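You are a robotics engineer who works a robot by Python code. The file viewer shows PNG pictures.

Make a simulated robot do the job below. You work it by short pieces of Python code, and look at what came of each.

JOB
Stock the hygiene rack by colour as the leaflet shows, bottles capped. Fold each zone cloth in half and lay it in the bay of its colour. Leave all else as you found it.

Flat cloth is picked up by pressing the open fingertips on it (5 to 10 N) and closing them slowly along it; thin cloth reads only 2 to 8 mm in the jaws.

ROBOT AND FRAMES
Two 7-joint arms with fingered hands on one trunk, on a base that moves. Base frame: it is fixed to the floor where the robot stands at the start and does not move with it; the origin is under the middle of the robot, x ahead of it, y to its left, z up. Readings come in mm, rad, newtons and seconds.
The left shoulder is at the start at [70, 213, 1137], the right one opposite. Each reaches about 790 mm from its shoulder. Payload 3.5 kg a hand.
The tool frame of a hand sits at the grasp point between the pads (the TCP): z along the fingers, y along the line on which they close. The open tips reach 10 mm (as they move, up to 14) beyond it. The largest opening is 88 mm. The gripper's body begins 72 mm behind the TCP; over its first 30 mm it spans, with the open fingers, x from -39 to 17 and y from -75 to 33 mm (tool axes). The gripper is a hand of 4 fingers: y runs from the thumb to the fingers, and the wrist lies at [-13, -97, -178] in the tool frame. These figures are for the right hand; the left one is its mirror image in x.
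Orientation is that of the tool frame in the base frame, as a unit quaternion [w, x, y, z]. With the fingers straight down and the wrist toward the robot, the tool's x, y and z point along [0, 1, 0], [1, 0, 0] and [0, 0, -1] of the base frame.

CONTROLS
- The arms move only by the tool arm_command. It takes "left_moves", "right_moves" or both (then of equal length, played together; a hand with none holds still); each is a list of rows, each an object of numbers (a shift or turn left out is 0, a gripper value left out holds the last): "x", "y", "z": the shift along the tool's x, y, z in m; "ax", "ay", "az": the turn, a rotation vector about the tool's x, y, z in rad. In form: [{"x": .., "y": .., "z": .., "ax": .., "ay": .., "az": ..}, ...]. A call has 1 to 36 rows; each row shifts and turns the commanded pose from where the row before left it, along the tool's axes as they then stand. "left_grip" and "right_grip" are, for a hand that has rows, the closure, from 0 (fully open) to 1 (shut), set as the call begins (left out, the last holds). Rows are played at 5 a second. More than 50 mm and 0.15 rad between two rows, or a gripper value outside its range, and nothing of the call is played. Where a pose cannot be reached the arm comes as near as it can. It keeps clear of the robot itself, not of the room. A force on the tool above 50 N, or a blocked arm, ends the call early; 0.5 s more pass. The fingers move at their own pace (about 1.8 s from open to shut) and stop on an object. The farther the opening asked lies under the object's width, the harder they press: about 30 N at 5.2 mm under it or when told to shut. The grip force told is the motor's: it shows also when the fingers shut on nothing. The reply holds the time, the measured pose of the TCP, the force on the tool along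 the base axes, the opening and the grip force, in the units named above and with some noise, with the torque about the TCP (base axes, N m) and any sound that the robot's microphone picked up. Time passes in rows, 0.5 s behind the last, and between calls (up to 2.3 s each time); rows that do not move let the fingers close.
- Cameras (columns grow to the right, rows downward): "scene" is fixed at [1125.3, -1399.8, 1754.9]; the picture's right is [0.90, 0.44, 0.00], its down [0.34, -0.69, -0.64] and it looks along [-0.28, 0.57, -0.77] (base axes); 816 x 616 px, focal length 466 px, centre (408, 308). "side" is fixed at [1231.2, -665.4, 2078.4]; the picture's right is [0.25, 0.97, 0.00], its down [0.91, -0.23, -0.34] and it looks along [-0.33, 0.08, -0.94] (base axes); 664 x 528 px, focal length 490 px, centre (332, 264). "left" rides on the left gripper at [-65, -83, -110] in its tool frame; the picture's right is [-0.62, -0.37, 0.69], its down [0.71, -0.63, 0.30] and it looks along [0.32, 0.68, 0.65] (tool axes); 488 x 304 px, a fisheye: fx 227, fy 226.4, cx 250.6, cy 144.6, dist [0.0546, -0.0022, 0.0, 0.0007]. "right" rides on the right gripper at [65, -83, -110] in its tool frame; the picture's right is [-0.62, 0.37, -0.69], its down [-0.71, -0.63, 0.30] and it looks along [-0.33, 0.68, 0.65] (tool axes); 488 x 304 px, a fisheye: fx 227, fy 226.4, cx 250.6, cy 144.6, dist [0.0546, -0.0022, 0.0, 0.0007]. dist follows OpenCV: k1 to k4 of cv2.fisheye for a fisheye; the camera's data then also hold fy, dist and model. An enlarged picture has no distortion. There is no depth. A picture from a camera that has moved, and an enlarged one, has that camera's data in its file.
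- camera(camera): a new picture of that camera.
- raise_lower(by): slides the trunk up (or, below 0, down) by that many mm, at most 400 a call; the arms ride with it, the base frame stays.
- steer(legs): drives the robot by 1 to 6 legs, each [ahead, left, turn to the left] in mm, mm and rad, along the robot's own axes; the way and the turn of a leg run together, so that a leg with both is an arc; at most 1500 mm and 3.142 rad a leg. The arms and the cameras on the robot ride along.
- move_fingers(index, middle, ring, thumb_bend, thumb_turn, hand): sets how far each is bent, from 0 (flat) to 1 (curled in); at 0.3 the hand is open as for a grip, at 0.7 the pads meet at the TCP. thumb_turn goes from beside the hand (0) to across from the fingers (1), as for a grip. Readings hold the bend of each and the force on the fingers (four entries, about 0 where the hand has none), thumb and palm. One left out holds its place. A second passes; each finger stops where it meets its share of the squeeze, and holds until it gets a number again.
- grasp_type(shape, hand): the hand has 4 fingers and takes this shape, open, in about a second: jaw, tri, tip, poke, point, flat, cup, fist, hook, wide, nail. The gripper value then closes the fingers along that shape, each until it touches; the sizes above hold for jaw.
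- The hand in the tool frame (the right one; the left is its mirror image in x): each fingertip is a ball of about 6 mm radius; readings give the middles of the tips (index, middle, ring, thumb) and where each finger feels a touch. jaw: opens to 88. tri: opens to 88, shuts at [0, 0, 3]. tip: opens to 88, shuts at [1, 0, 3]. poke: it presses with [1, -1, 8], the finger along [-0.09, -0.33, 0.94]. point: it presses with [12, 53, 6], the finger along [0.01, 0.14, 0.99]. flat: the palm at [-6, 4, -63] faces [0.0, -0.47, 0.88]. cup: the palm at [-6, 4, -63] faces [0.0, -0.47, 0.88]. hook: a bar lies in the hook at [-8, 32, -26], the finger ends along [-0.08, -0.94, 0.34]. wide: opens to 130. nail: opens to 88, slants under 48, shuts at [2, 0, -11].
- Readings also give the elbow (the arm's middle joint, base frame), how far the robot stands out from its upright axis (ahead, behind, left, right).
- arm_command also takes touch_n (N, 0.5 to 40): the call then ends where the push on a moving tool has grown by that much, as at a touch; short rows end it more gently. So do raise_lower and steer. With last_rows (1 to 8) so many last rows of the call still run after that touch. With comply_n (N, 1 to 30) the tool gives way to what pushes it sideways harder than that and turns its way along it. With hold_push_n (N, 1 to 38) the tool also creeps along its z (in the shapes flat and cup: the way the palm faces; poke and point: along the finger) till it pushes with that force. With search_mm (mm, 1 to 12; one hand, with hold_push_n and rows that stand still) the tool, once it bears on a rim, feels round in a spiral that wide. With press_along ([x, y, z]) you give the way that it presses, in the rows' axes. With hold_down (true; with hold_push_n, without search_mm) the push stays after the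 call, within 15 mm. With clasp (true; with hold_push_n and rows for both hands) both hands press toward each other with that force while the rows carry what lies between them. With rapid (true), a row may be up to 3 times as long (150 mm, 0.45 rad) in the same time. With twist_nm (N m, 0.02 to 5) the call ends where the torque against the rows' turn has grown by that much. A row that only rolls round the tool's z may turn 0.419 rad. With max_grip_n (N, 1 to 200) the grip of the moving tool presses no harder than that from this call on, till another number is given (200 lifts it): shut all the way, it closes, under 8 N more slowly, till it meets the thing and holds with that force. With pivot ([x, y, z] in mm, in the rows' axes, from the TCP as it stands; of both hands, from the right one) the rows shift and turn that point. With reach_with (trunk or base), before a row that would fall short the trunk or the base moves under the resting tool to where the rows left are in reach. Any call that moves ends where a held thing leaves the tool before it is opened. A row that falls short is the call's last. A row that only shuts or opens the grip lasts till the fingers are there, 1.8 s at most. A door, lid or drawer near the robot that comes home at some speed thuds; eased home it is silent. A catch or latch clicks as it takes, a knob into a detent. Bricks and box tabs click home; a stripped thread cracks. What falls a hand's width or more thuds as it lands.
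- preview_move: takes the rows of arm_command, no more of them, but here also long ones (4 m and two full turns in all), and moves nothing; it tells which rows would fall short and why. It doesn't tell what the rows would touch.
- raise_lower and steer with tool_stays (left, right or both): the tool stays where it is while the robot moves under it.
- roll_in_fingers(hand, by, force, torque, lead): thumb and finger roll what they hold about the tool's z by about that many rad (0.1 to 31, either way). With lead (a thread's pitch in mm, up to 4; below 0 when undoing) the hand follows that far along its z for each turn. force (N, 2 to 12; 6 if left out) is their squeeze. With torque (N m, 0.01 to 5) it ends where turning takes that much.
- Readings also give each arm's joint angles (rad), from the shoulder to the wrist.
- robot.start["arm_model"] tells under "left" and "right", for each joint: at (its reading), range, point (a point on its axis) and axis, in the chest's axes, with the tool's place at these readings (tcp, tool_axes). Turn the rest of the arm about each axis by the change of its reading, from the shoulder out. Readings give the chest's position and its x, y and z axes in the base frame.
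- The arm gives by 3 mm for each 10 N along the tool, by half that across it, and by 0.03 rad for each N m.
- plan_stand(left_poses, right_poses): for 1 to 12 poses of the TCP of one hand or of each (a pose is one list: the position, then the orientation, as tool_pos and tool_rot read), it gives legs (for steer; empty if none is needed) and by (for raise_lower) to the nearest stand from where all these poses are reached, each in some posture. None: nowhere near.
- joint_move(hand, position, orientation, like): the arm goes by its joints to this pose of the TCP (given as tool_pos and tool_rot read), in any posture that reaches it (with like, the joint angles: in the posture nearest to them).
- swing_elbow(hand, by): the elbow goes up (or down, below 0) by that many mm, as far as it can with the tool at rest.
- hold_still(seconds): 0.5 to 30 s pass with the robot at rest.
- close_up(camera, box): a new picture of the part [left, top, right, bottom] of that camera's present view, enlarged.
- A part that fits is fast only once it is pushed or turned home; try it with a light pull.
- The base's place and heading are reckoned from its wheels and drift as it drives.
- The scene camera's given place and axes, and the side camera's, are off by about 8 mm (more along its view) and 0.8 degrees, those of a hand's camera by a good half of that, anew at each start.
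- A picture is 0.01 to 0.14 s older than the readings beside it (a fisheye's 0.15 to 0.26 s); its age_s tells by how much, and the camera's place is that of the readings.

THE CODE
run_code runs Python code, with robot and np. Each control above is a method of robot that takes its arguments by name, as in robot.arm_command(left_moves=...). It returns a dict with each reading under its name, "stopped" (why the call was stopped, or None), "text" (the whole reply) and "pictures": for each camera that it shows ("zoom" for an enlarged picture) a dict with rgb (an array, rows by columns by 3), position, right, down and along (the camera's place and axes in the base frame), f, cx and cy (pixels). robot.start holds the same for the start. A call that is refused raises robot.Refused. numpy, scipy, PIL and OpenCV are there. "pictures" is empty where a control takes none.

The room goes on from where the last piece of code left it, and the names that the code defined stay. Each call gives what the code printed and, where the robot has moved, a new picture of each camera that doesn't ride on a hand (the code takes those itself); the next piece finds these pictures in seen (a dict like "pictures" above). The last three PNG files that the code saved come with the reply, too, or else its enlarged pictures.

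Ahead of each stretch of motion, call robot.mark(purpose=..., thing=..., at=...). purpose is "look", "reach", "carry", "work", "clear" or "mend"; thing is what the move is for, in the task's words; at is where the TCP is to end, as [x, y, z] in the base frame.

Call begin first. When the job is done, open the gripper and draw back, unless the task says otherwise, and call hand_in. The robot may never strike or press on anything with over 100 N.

Request:
begin()

```text
The code runs in /workdir/runs/start0.
time: 0.0
left_tool_pos: [559.9, -42.4, 1132.3]
left_tool_rot: [0.0, 0.707, 0.707, 0.001]
left_ft_force: [-0.3, 0.4, 0.7]
left_ft_torque: [0.02, 0.01, 0.0]
left_finger_gap: 87.3
left_grip_force: 0.1
left_shape: jaw
left_bend: [0.3, 0.3, 0.3, 0.3, 0.97]
left_finger forces: [0.1, 0.1, 0.0, 0.1, 0.0, 0.0]
left_fingertips: [[-5.0, 49.5, 1.7], [9.2, 50.0, 3.2], [22.7, 50.3, 0.2], [0.1, -49.9, 0.5]]
left_joint angles: [2.379, -0.115, 1.145, 1.155, 1.222, -0.321, -0.278]
left_elbow: [278.3, 154.1, 1336.7]
right_tool_pos: [370.4, -422.1, 1032.8]
right_tool_rot: [-0.001, 0.707, 0.707, 0.001]
right_ft_force: [0.7, -0.2, 0.0]
right_ft_torque: [-0.01, 0.01, 0.02]
right_finger_gap: 87.4
right_grip_force: 0.0
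right_shape: jaw
right_bend: [0.3, 0.3, 0.3, 0.3, 0.97]
right_finger forces: [0.0, 0.0, 0.1, 0.0, 0.0, 0.1]
right_fingertips: [[5.1, 48.4, 2.3], [-9.1, 50.5, 2.6], [-22.9, 50.0, 0.1], [0.0, -49.8, 0.6]]
right_joint angles: [2.878, 0.117, -1.042, 2.231, -0.721, -0.199, -0.681]
right_elbow: [161.6, -272.7, 1413.1]
trunk travel left (down, up): [-700.0, 140.0]
robot x, y, heading: [1.4, -1.2, 0.004]
stands out: [625.0, 265.0, 270.0, 485.0]
chest position: [2.2, -1.9, 1136.4]
chest axes: [[1.0, 0.0, -0.0027], [0.0, 1.0, 0.0015], [0.0027, -0.0015, 1.0]]
at 0 s; pictures: scene, side
```

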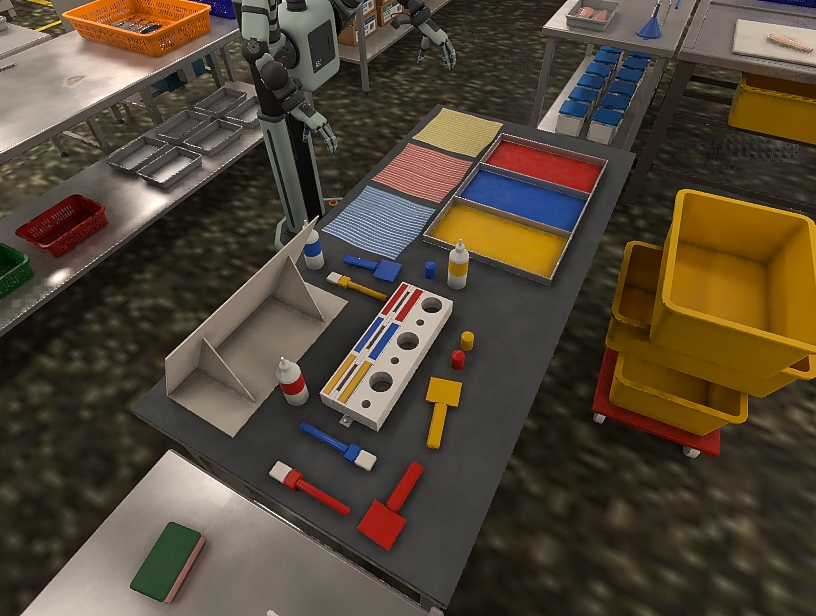

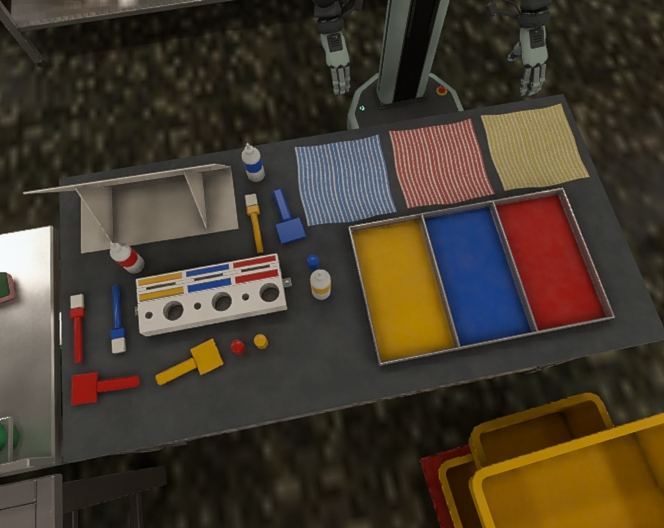

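```python
from PIL import Image
import cv2, json
print(robot.start.keys())
print(robot.start['arm_model'])
def save(p,name,scale=1):
    im=Image.fromarray(p['rgb'].astype(np.uint8))
    if scale!=1: im=im.resize((int(im.width*scale),int(im.height*scale)),Image.LANCZOS)
    im.save(name)
for k,p in robot.start['pictures'].items():
    print(k,{a:b for a,b in p.items() if a!='rgb'})
r=robot.close_up(camera='side',box=[120,230,300,370]); z1=r['pictures']['zoom']; save(z1,'a.png')
print({a:b for a,b in z1.items() if a!='rgb'}, z1['rgb'].shape)
r=robot.close_up(camera='scene',box=[300,260,490,450]); z2=r['pictures']['zoom']; save(z2,'b.png')
r=robot.close_up(camera='scene',box=[150,200,370,440]); z3=r['pictures']['zoom']; save(z3,'c.png')
```

```text
dict_keys(['stopped', 'text', 'time', 'left_tool_pos', 'left_tool_rot', 'left_ft_force', 'left_ft_torque', 'left_finger_gap', 'left_grip_force', 'left_shape', 'left_bend', 'left_finger forces', 'left_fingertips', 'left_joint angles', 'left_elbow', 'right_tool_pos', 'right_tool_rot', 'right_ft_force', 'right_ft_torque', 'right_finger_gap', 'right_grip_force', 'right_shape', 'right_bend', 'right_finger forces', 'right_fingertips', 'right_joint angles', 'right_elbow', 'trunk travel left (down, up)', 'robot x, y, heading', 'stands out', 'chest position', 'chest axes', 'pictures', 'arm_model'])
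{'left': {'at': [2.37906, -0.11572, 1.14546, 1.15523, 1.22191, -0.32201, -0.27698], 'range': [[-1.15192, 2.96706], [-0.40143, 2.56563], [-2.56563, 2.56563], [0.03491, 2.51327], [-1.46608, 1.46608], [-2.00713, 2.00713], [-3.00197, 3.00197]], 'point': [[67.0, 147.1, 0.1], [67.0, 214.5, 0.0], [127.6, 204.4, 63.8], [275.4, 154.6, 202.2], [398.1, -31.6, 217.0], [457.1, -25.5, 175.8], [490.4, -25.6, 132.0]], 'axis': [[0.0, -1.0, 0.0015], [-0.7249, 0.001, 0.6888], [-0.6842, 0.1144, -0.7202], [0.6931, 0.409, -0.5935], [0.5345, 0.2608, 0.8039], [0.2175, -0.9616, 0.1674], [-0.6056, 0.0016, 0.7958]], 'slides': [False, False, False, False, False, False, False], 'tcp': [554.9, -38.4, -1.6], 'tool_axes': [[0.0001, 1.0, -0.0019], [1.0, -0.0001, 0.0048], [0.0048, -0.0019, -1.0]]}, 'right': {'at': [2.87857, 0.11624, -1.04144, 2.23036, -0.71995, -0.19949, -0.68085], 'range': [[-1.15192, 2.96706], [-0.40143, 2.56563], [-2.56563, 2.56563], [0.03491, 2.51327], [-1.46608, 1.46608], [-2.00713, 2.00713], [-3.00197, 3.00197]], 'point': [[67.0, -143.7, 0.5], [67.0, -211.2, 0.6], [89.6, -221.4, 85.6], [155.8, -269.8, 277.4], [216.0, -422.3, 125.5], [267.9, -431.4, 75.9], [301.2, -431.5, 32.2]], 'axis': [[0.0, -1.0, 0.0015], [0.9663, -0.0004, -0.2575], [0.2558, -0.1145, 0.9599], [0.8491, 0.5013, -0.1665], [-0.4853, 0.6161, -0.6204], [-0.501, -0.7775, -0.3802], [0.6062, -0.0017, -0.7953]], 'slides': [False, False, False, False, False, False, False], 'tcp': [365.7, -419.2, -101.4], 'tool_axes': [[0.0005, 1.0, -0.0017], [1.0, -0.0005, 0.0055], [0.0055, -0.0017, -1.0]]}}
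scene {'position': array([ 1125.3, -1399.8,  1754.9]), 'right': array([0.8981, 0.4399, 0.    ]), 'down': array([ 0.3395, -0.6932, -0.6358]), 'along': array([-0.2796,  0.5709, -0.7719]), 'f': 465.7, 'cx': 408.0, 'cy': 308.0, 'age_s': 0.028}
right {'position': array([ 288.1, -356.9, 1142. ]), 'right': array([ 0.3691, -0.6205,  0.6919]), 'down': array([-0.6304, -0.7142, -0.3042]), 'along': array([ 0.6829, -0.324 , -0.6547]), 'f': 227.0, 'cx': 250.6, 'cy': 144.6, 'fy': 226.4, 'dist': array([ 0.0546, -0.0022,  0.    ,  0.0007]), 'model': 'fisheye', 'age_s': 0.255}
left {'position': array([ 478.4, -106.2, 1241.1]), 'right': array([-0.3693, -0.6185, -0.6936]), 'down': array([-0.6299,  0.7154, -0.3024]), 'along': array([ 0.6832,  0.3252, -0.6538]), 'f': 227.0, 'cx': 250.6, 'cy': 144.6, 'fy': 226.4, 'dist': array([ 0.0546, -0.0022,  0.    ,  0.0007]), 'model': 'fisheye', 'age_s': 0.249}
side {'position': array([1231.2, -665.4, 2078.4]), 'right': array([0.2478, 0.9688, 0.    ]), 'down': array([ 0.9114, -0.2332, -0.3391]), 'along': array([-0.3285,  0.084 , -0.9407]), 'f': 489.7, 'cx': 332.0, 'cy': 264.0, 'age_s': 0.044}
{'position': array([1231.2, -665.4, 2078.4]), 'right': array([0.2478, 0.9688, 0.    ]), 'down': array([ 0.9114, -0.2332, -0.3391]), 'along': array([-0.3285,  0.084 , -0.9407]), 'f': 1806.4, 'cx': 782.0, 'cy': 131.2, 'age_s': 0.044} (528, 664, 3)
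at 0 s; pictures: a.png, b.png, c.png
```

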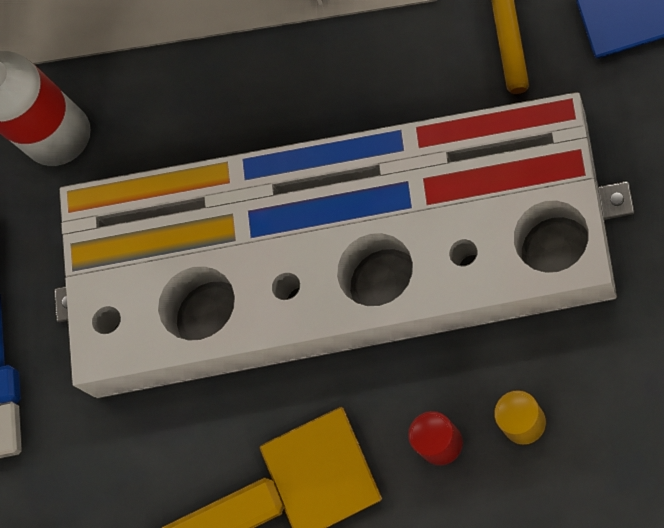

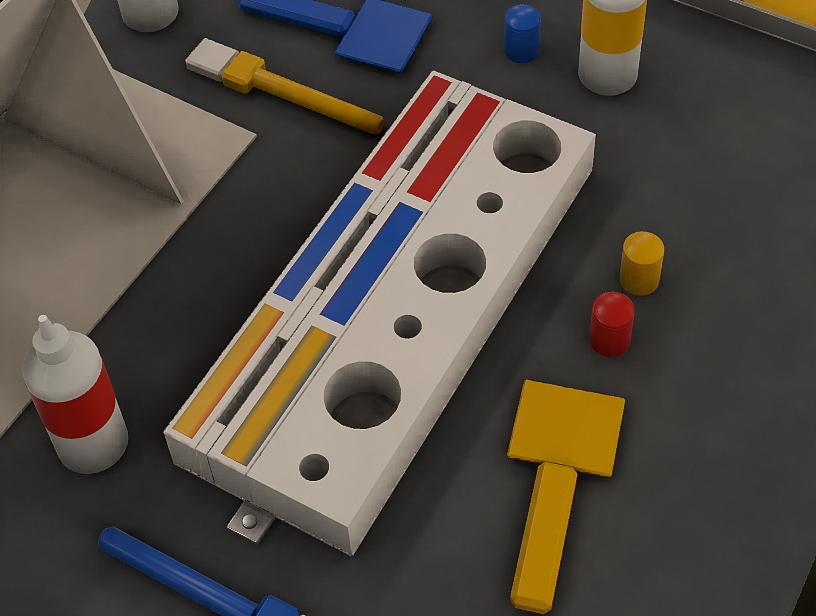

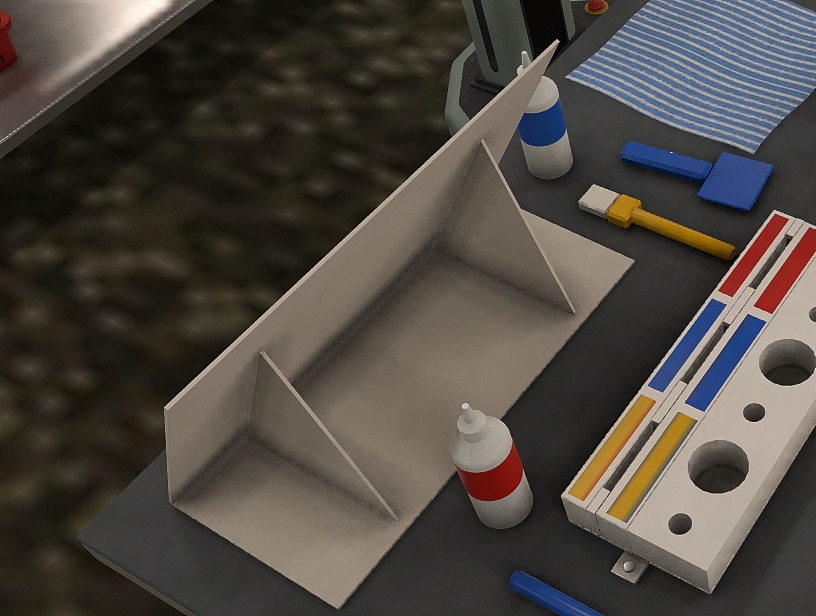

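```python
r=robot.camera(camera='right'); pr=r['pictures']['right']; save(pr,'a.png',2)
r=robot.camera(camera='left'); pl=r['pictures']['left']; save(pl,'b.png',2)
```

```text
at 0 s; pictures: a.png, b.png
```

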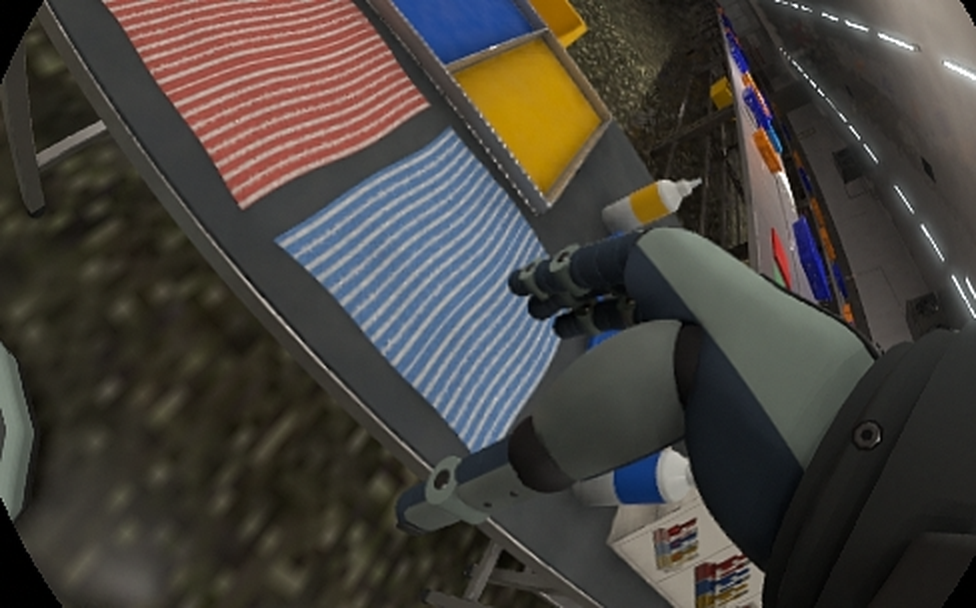

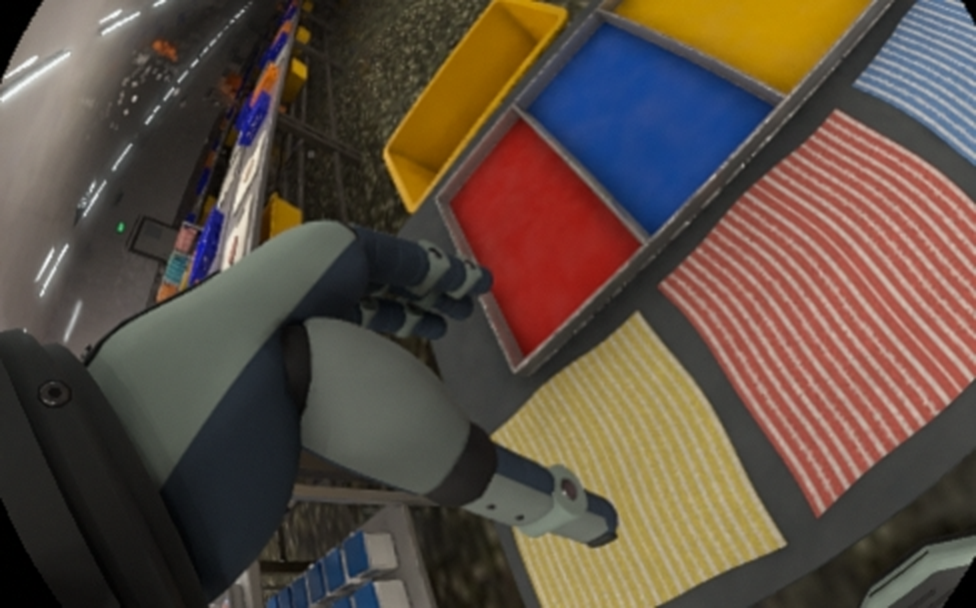

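```python
r=robot.close_up(camera='right',box=[295,235,405,304]); z=r['pictures']['zoom']; save(z,'a.png',2)
print({a:b for a,b in z.items() if a!='rgb'}, z['rgb'].shape)
```

```text
{'position': array([ 288.1, -356.9, 1142. ]), 'right': array([ 0.3691, -0.6205,  0.6919]), 'down': array([-0.6304, -0.7142, -0.3042]), 'along': array([ 0.6829, -0.324 , -0.6547]), 'f': 664.0, 'cx': -137.9, 'cy': -220.7, 'age_s': 0.255} (488, 488, 3)
at 0 s; pictures: a.png
```

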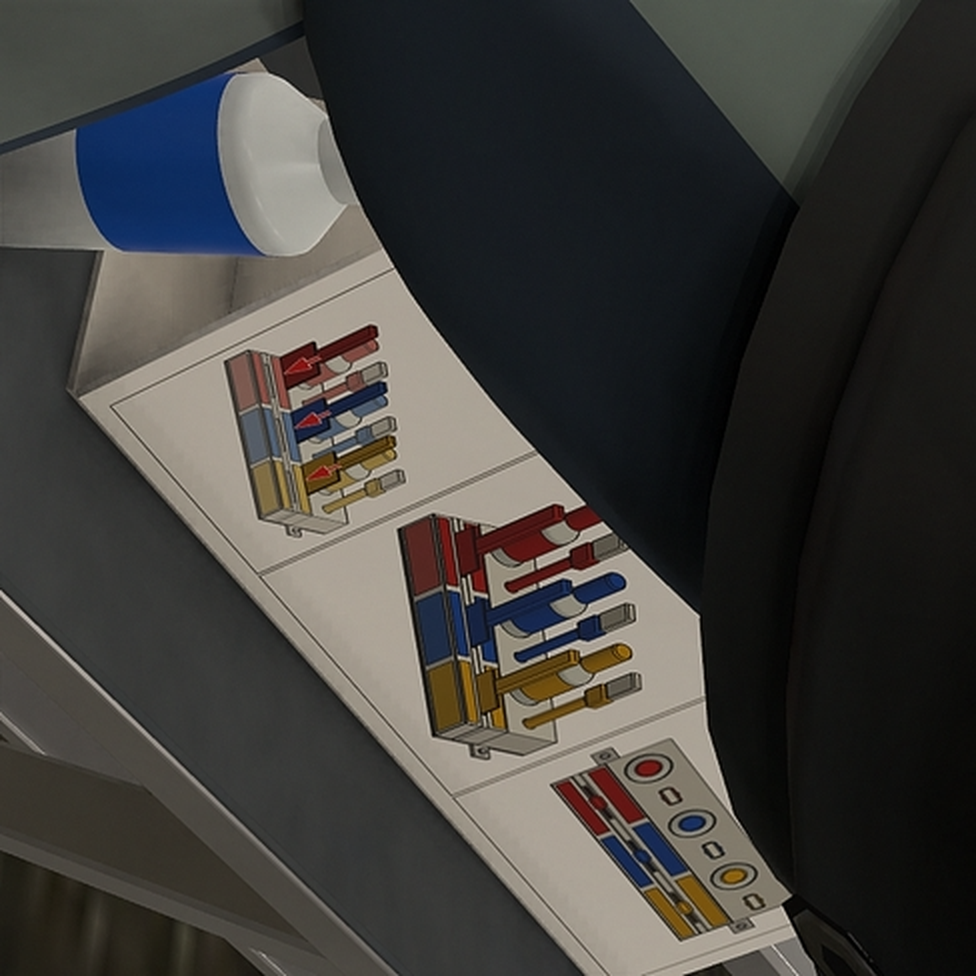

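```python
r=robot.close_up(camera='right',box=[320,252,358,290]); z=r['pictures']['zoom']; save(z,'a.png',2)
r=robot.close_up(camera='right',box=[342,272,382,304]); z=r['pictures']['zoom']; save(z,'b.png',2)
r=robot.close_up(camera='left',box=[400,0,488,80]); z=r['pictures']['zoom']; save(z,'c.png',2)
```

```text
at 0 s; pictures: a.png, b.png, c.png
```

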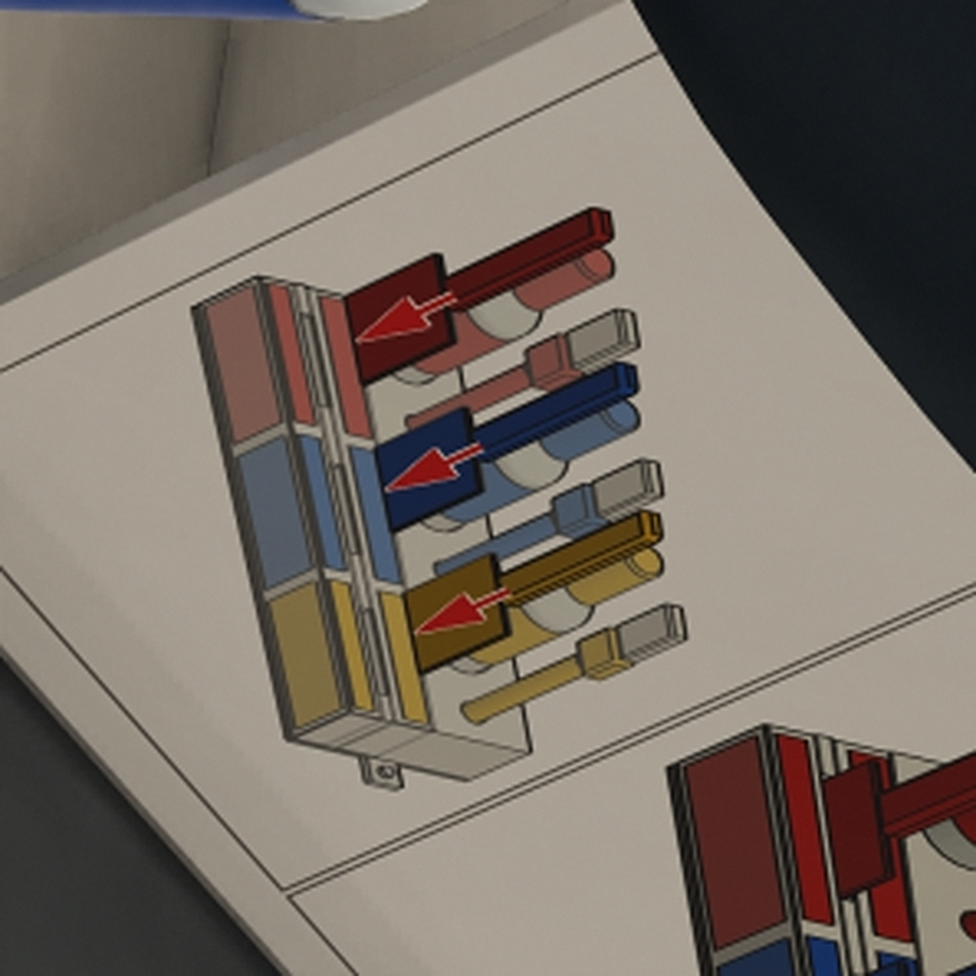

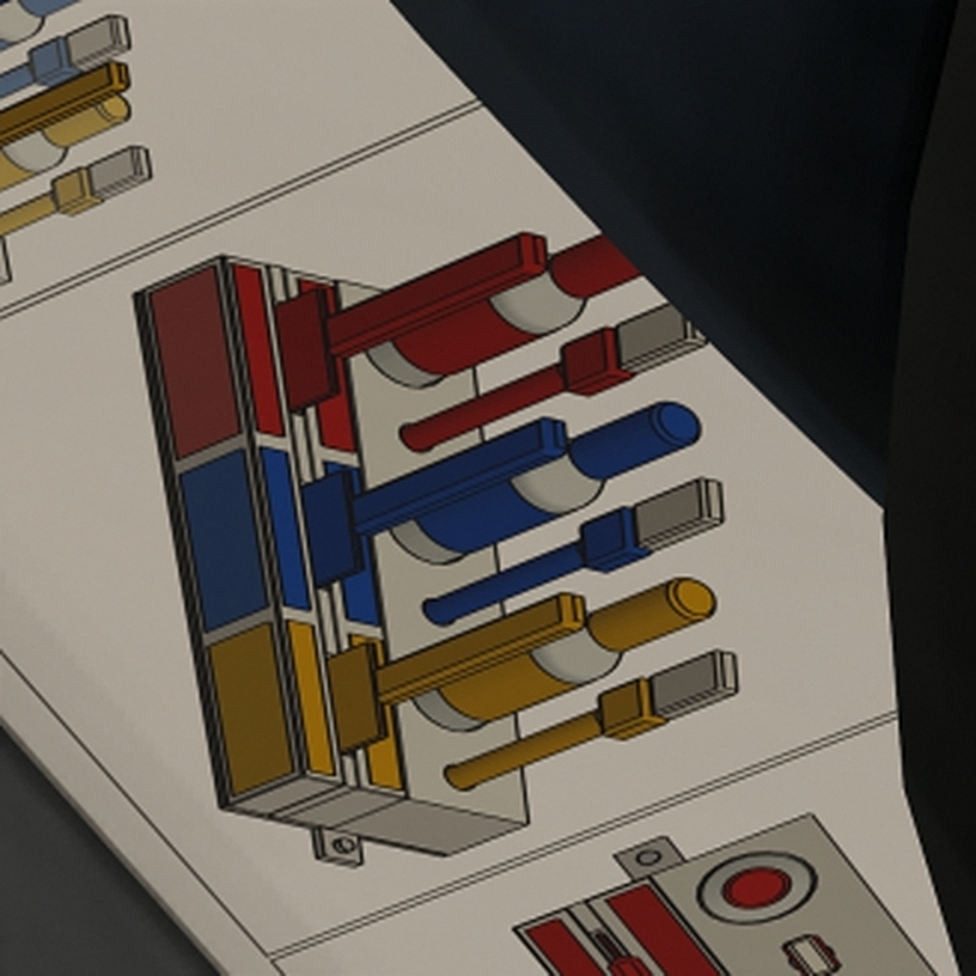

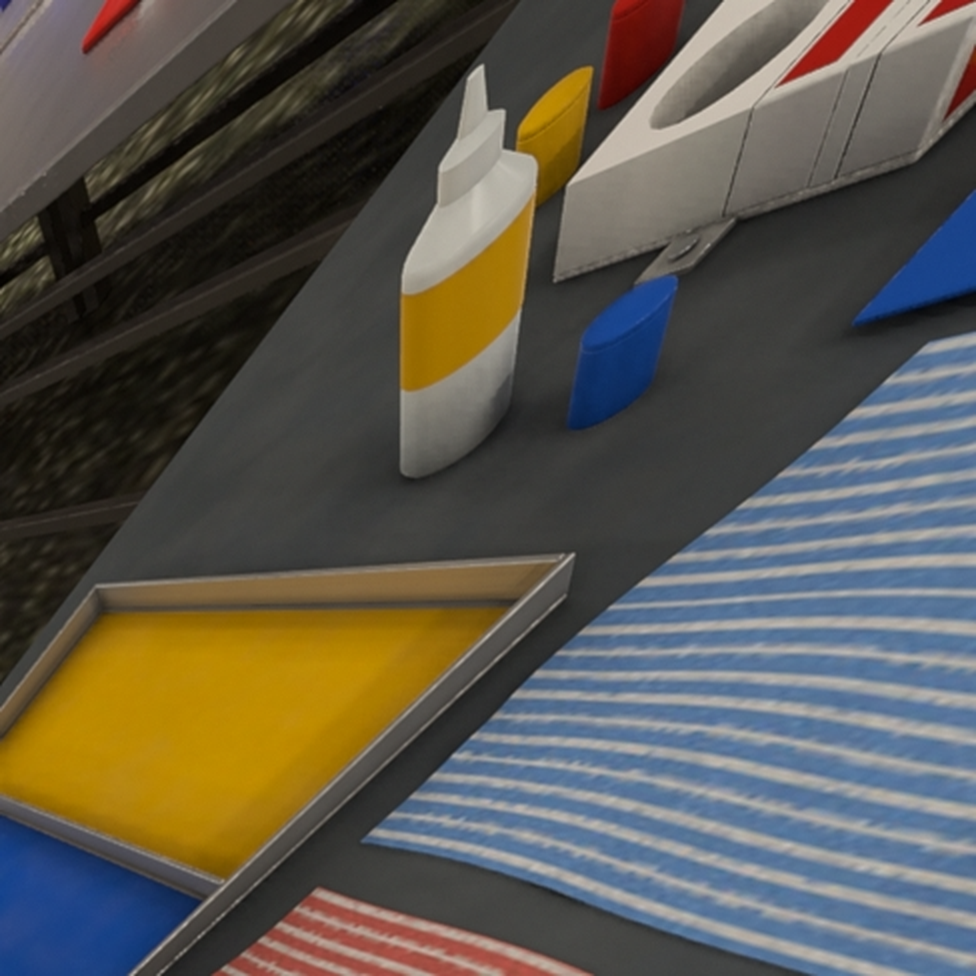

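```python
import pickle, time
from scipy.spatial.transform import Rotation as Rot
from scipy.optimize import least_squares
BASE={k:robot.start['pictures'][k] for k in ['scene','side']}
def mosaic(cam,box,S=6):
    b=BASE[cam]; H,W=b['rgb'].shape[:2]
    tw,th=W//S,H//S
    l,t,r_,bt=box
    out=np.zeros(((bt-t)*S,(r_-l)*S,3),np.uint8)
    F=b['f']*S; CX=(b['cx']-l)*S; CY=(b['cy']-t)*S
    for y in range(t,bt,th-4):
        for x in range(l,r_,tw-4):
            x0=min(x,W-tw); y0=min(y,H-th)
            z=robot.close_up(camera=cam,box=[x0,y0,x0+tw,y0+th])['pictures']['zoom']
            s=F/z['f']
            M=np.array([[s,0,CX-s*z['cx']+0.5*s-0.5],[0,s,CY-s*z['cy']+0.5*s-0.5]])
            w=cv2.warpAffine(z['rgb'].astype(np.uint8),M,(out.shape[1],out.shape[0]),flags=cv2.INTER_LINEAR)
            m=cv2.warpAffine(np.full(z['rgb'].shape[:2],255,np.uint8),M,(out.shape[1],out.shape[0]),flags=cv2.INTER_LINEAR)==255
            out[m]=w[m]
    return dict(rgb=out,position=b['position'],right=b['right'],down=b['down'],along=b['along'],f=F,cx=CX,cy=CY,cam=cam)
t0=time.time()
Ms=mosaic('side',[0,0,664,490]); Mc=mosaic('scene',[120,0,650,616])
print(time.time()-t0, Ms['rgb'].shape, Mc['rgb'].shape)
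pickle.dump((Ms,Mc),open('m0.pkl','wb'))
def crop(p,box,name,scale=1,grid=100):
    l,t,r_,b=box
    im=p['rgb'][t:b,l:r_].astype(np.uint8).copy()
    if scale!=1: im=cv2.resize(im,None,fx=scale,fy=scale,interpolation=cv2.INTER_CUBIC)
    if grid:
        for x in range((l//grid+1)*grid,r_,grid):
            X=int((x-l)*scale); cv2.line(im,(X,0),(X,8),(0,255,0),1); cv2.putText(im,str(x),(X+2,20),0,0.4,(0,255,0),1)
        for y in range((t//grid+1)*grid,b,grid):
            Y=int((y-t)*scale); cv2.line(im,(0,Y),(8,Y),(0,255,0),1); cv2.putText(im,str(y),(10,Y+4),0,0.4,(0,255,0),1)
    Image.fromarray(im).save(name)
crop(Ms,[300,800,2100,2600],'a.png',0.6)
crop(Mc,[700,1200,2400,3400],'b.png',0.55)
```

```text
118.30569839477539 (2940, 3984, 3) (3696, 3180, 3)
at 0 s; pictures: a.png, b.png
```

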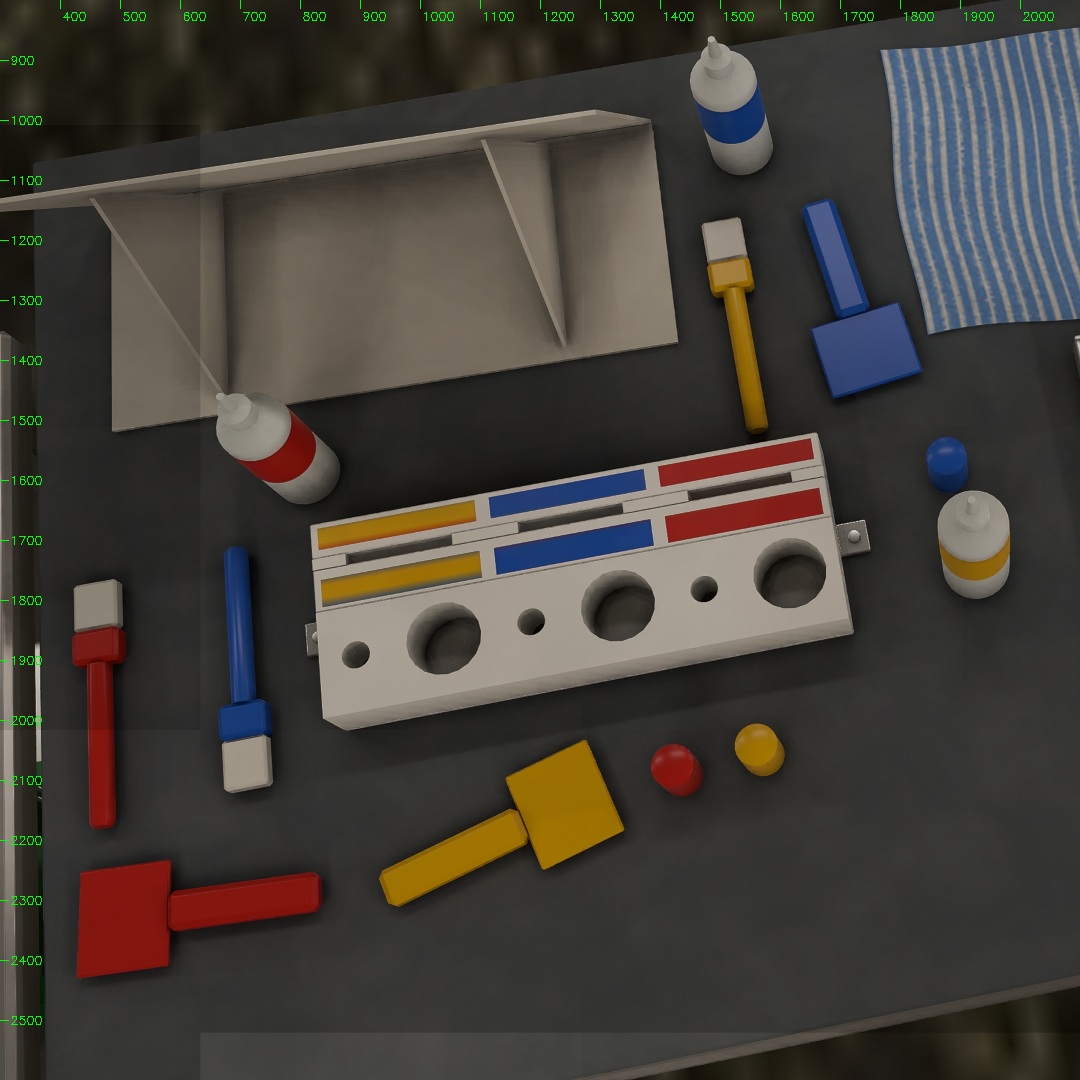

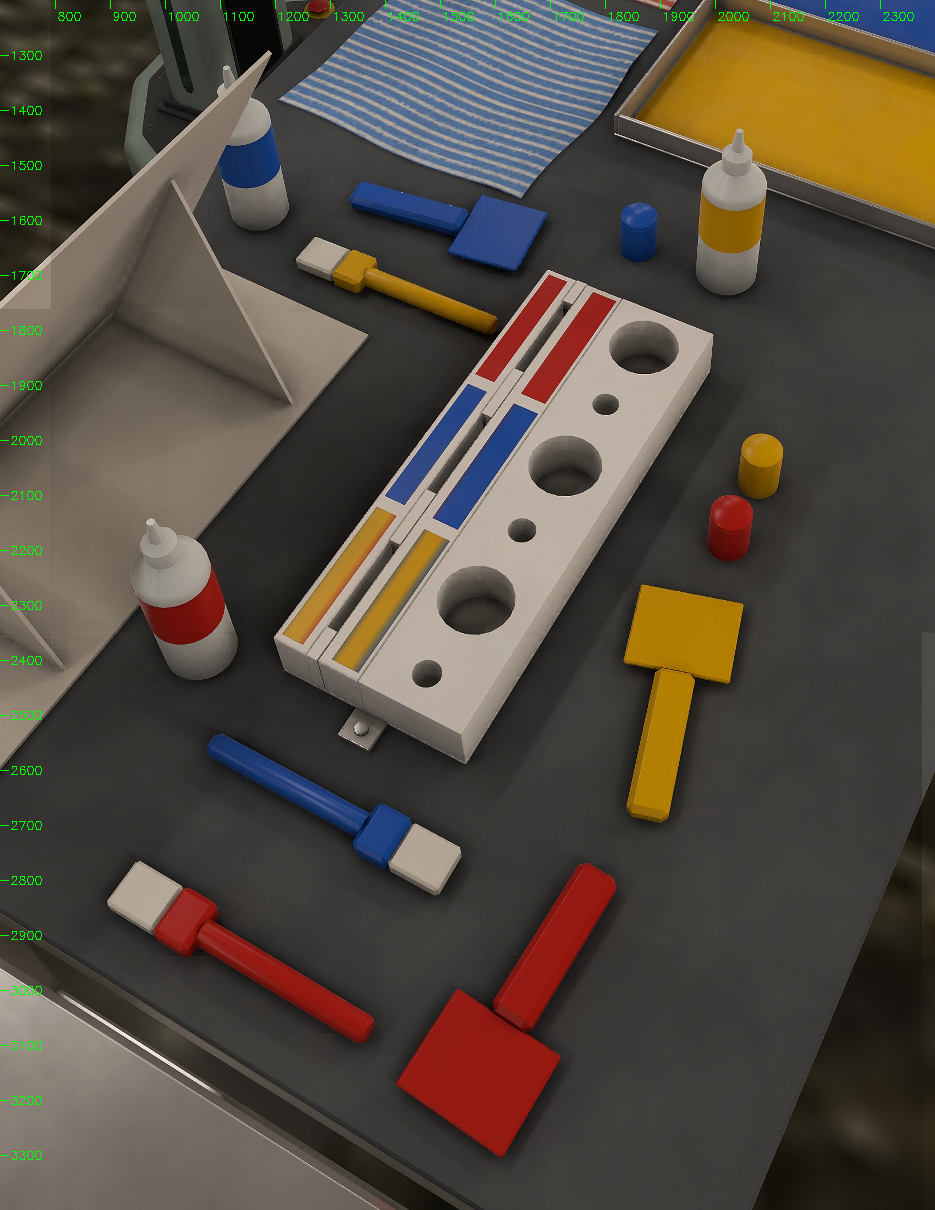

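```python
crop(Ms,[1700,100,3984,2300],'a.png',0.5)
crop(Mc,[900,0,3180,1800],'b.png',0.5)
```

```text
at 0 s; pictures: a.png, b.png
```

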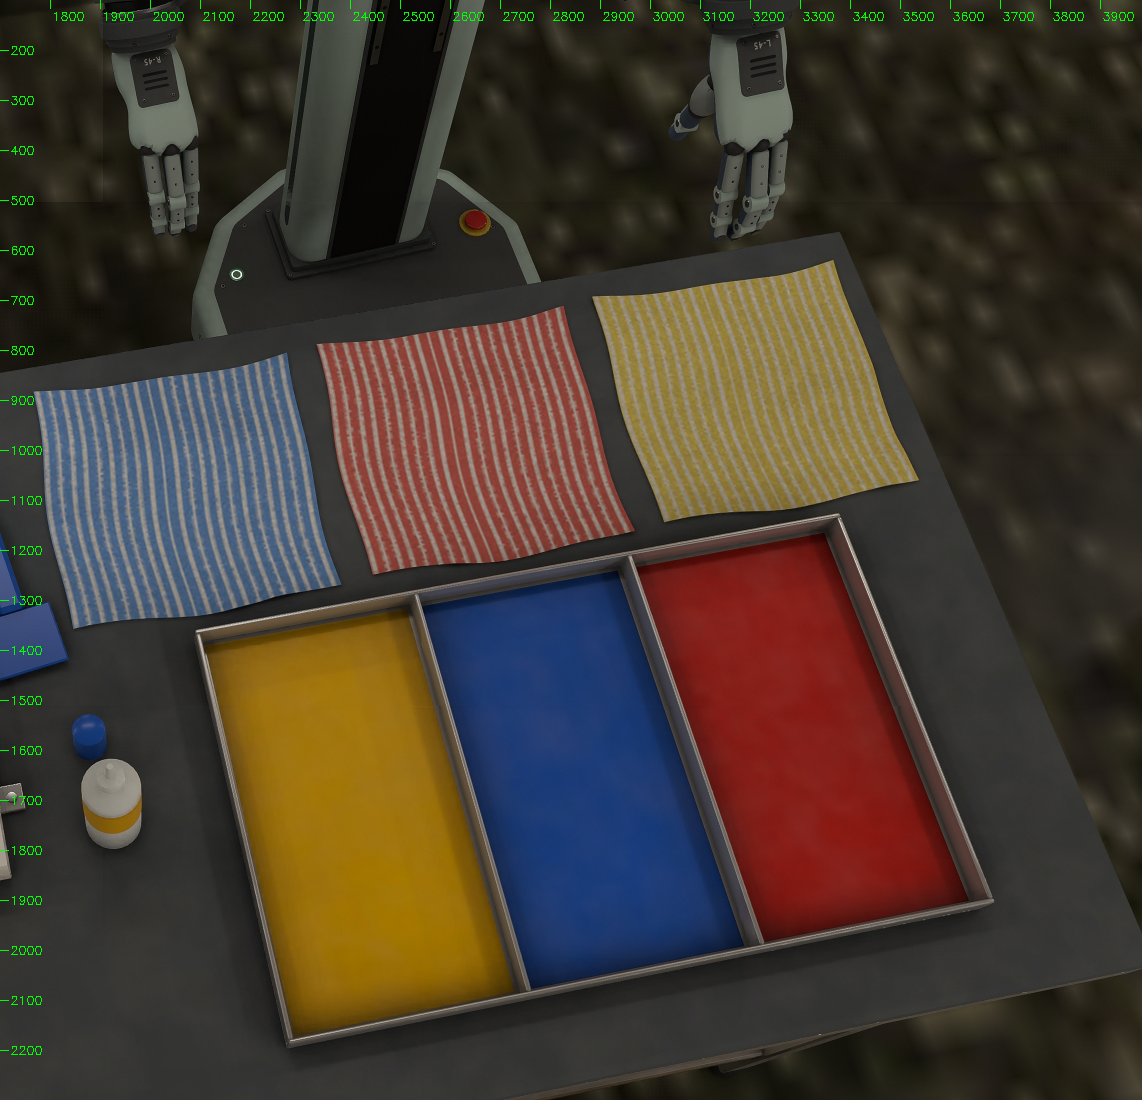

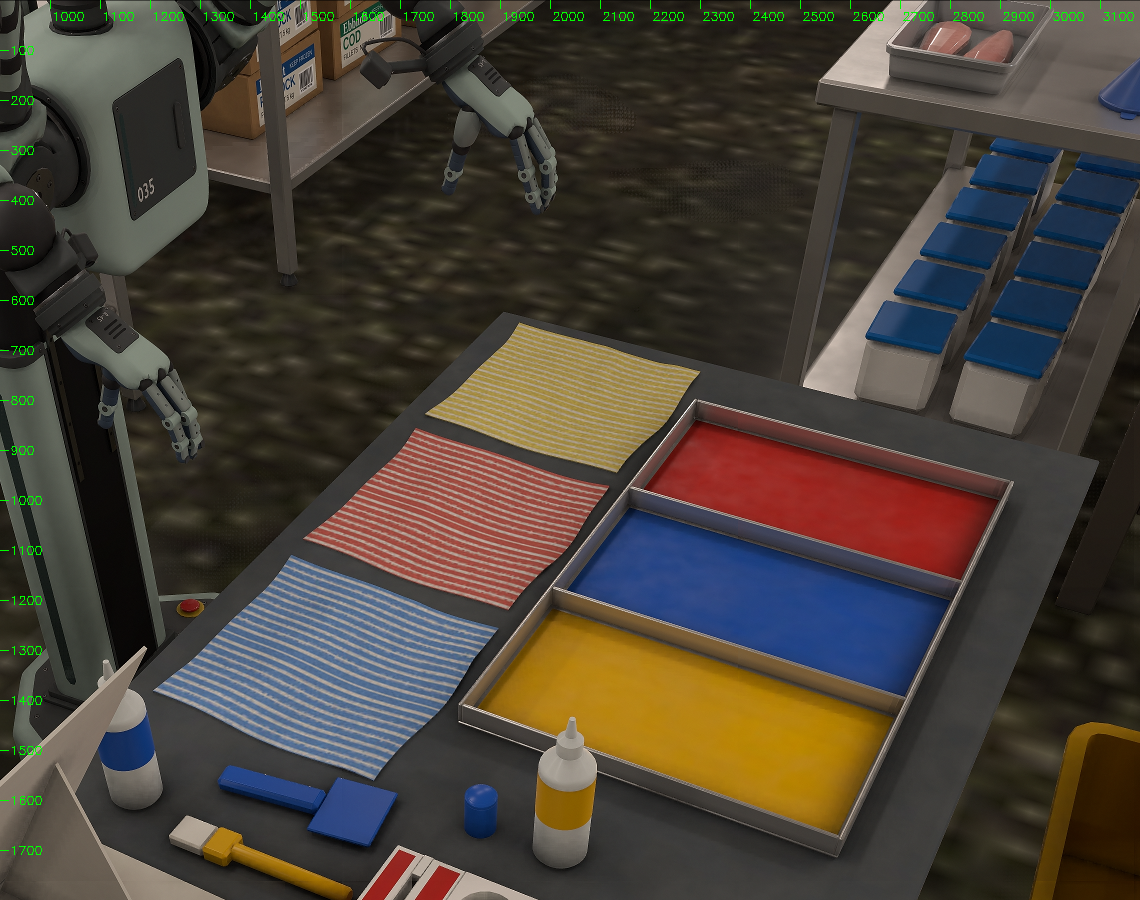

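```python
def ray(p,u,v):
    x=(u-p['cx'])/p['f']; y=(v-p['cy'])/p.get('fy',p['f'])
    if p.get('model')=='fisheye':
        xy=cv2.fisheye.undistortPoints(np.array([[[x,y]]],float),np.eye(3),np.array(p['dist'],float))[0,0]
        x,y=xy
    d=np.array(p['along'])+x*np.array(p['right'])+y*np.array(p['down'])
    return np.array(p['position'],float),d/np.linalg.norm(d)
def proj(p,P):
    P=np.atleast_2d(P)-np.array(p['position'])
    X=P@np.array(p['right']);Y=P@np.array(p['down']);Z=P@np.array(p['along'])
    if p.get('model')=='fisheye':
        r=np.hypot(X,Y); th=np.arctan2(r,Z); k=p['dist']
        td=th*(1+k[0]*th**2+k[1]*th**4+k[2]*th**6+k[3]*th**8)
        x=td*X/np.maximum(r,1e-9); y=td*Y/np.maximum(r,1e-9)
    else: x=X/Z;y=Y/Z
    o=np.stack([p['cx']+p['f']*x,p['cy']+p.get('fy',p['f'])*y],1)
    return o[0] if len(o)==1 else o
def tri(*obs):
    A=np.zeros((3,3));b=np.zeros(3);R=[]
    for p,(u,v) in obs:
        o,d=ray(p,u,v);M=np.eye(3)-np.outer(d,d);A+=M;b+=M@o;R.append((o,M))
    P=np.linalg.solve(A,b)
    return P,[np.linalg.norm(M@(P-o)) for o,M in R]
def onz(p,uv,z):
    o,d=ray(p,*uv);return o+d*(z-o[2])/d[2]
np.set_printoptions(precision=1,suppress=True,linewidth=150)
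s2=lambda X,Y:(1700+2*X,100+2*Y); c2=lambda X,Y:(900+2*X,2*Y)
s1=lambda X,Y:(300+X/0.6,800+Y/0.6); c1=lambda X,Y:(700+X/0.55,1200+Y/0.55)
C={'tab0':(s2(840,232),c2(503,312)),
'y0':(s2(833,261),c2(520,323)),'y1':(s2(918,480),c2(699,372)),'y2':(s2(664,521),c2(618,472)),'y3':(s2(593,297),c2(426,413)),
'r0':(s2(563,307),c2(416,429)),'r1':(s2(633,531),c2(609,488)),'r2':(s2(373,574),c2(509,608)),'r3':(s2(317,345),c2(304,538)),
'b0':(s2(287,353),c2(291,556)),'b1':(s2(341,584),c2(497,630)),'b2':(s2(73,628),c2(374,779)),'b3':(s2(35,392),c2(154,690)),
't0':(s2(839,514),c2(696,400)),'t1':(s2(993,902),c2(1013,482)),'t2':(s2(288,1046),c2(839,840)),'t3':(s2(196,631),c2(459,707)),
'k0':(s1(817,433),c1(549,270)),'k1':(s1(853,632),c1(712,334)),'k2':(s1(323,717),c1(463,735)),'k3':(s1(311,526),c1(275,637)),
'st0':(s1(678,342),c1(368,335)),
'rs0':(s1(80,873),c1(398,1083)),'rs1':(s1(78,977),c1(502,1156)),'rs2':(s1(170,861),c1(457,990)),'rs3':(s1(169,964),c1(560,1056)),
'ys0':(s1(586,741),c1(642,585)),'ys1':(s1(623,829),c1(743,604)),'ys2':(s1(544,868),c1(729,682)),'ys3':(s1(506,778),c1(625,661)),
'bs0':(s1(899,303),c1(484,195)),'bs1':(s1(921,371),c1(547,211)),'bs2':(s1(834,397),c1(516,269)),'bs3':(s1(812,329),c1(449,253)),
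}
for k,(a,b) in C.items():
    P,e=tri((Ms,a),(Mc,b)); print(k,P,np.array(e))
def montage(items,name,R=20,S=5,cols=8):
    tiles=[]
    for lab,p,(u,v) in items:
        M=np.array([[S,0,-S*u+R*S],[0,S,-S*v+R*S]],float)
        t=cv2.warpAffine(p['rgb'].astype(np.uint8),M,(2*R*S,2*R*S),flags=cv2.INTER_CUBIC)
        t=np.clip(t.astype(float)*1.4,0,255).astype(np.uint8)
        c=R*S
        for a,b in [((c-12,c),(c-3,c)),((c+3,c),(c+12,c)),((c,c-12),(c,c-3)),((c,c+3),(c,c+12))]: cv2.line(t,a,b,(0,255,0),1)
        cv2.putText(t,lab,(3,12),0,0.45,(0,255,255),1); cv2.rectangle(t,(0,0),(2*c-1,2*c-1),(255,255,255),1)
        tiles.append(t)
    while len(tiles)%cols: tiles.append(np.zeros_like(tiles[0]))
    Image.fromarray(np.vstack([np.hstack(tiles[i:i+cols]) for i in range(0,len(tiles),cols)])).save(name)
it=[]
for k,(a,b) in C.items(): it+=[(k+'s',Ms,a),(k+'c',Mc,b)]
montage(it[:36],'a.png',R=16,S=5,cols=6); montage(it[36:],'b.png',R=16,S=5,cols=6)
```

```text
tab0 [438.7 269.6 842.4] [0.2 0.2]
y0 [473.2 245.  846.8] [0.5 0.5]
y1 [727.3 218.8 852.6] [1.3 1.3]
y2 [712.6 -31.8 854.2] [1.7 1.7]
y3 [456.8  -6.  848.2] [2.1 2.1]
r0 [458.5 -37.2 844.4] [2.3 2.3]
r1 [713.9 -62.3 851.6] [1.4 1.4]
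r2 [ 698.8 -312.2  854.2] [2.7 2.7]
r3 [ 443.7 -288.7  846.4] [4. 4.]
b0 [ 443.7 -319.   842.9] [4.5 4.5]
b1 [ 698.7 -342.1  847.5] [3. 3.]
b2 [ 684.9 -593.   853. ] [4.8 4.8]
b3 [ 429.  -569.9  844.9] [6.1 6.1]
t0 [753.2 116.3 875.6] [0.1 0.1]
t1 [1124.2   86.4  887.9] [1.9 1.9]
t2 [1093.7 -512.3  882.5] [0.3 0.3]
t3 [ 722.1 -487.8  870.2] [4.1 4.1]
k0 [ 759.6 -690.6  893.9] [4.7 4.7]
k1 [ 903.  -697.7  894.8] [2. 2.]
k2 [  882.6 -1057.4   900. ] [6.9 6.9]
k3 [  743.5 -1049.8   896.8] [6.9 6.9]
st0 [ 645.4 -777.8  851.5] [5.9 5.9]
rs0 [  939.6 -1238.2   871. ] [6.8 6.8]
rs1 [ 1006.8 -1245.    870.6] [6.2 6.2]
rs2 [  944.7 -1180.8   866.5] [6.1 6.1]
rs3 [ 1012.4 -1187.1   868.4] [5.8 5.8]
ys0 [ 931.1 -895.1  863.3] [4.4 4.4]
ys1 [ 997.7 -880.5  866. ] [4.5 4.5]
ys2 [1010.5 -937.   865.3] [4.8 4.8]
ys3 [ 944.1 -952.4  865.1] [5.2 5.2]
bs0 [ 657.5 -608.4  857.5] [5.4 5.4]
bs1 [ 715.9 -605.4  860.5] [3.8 3.8]
bs2 [ 721.1 -673.   859.7] [4.9 4.9]
bs3 [ 661.6 -677.1  855.2] [5.8 5.8]
at 0 s; pictures: a.png, b.png
```

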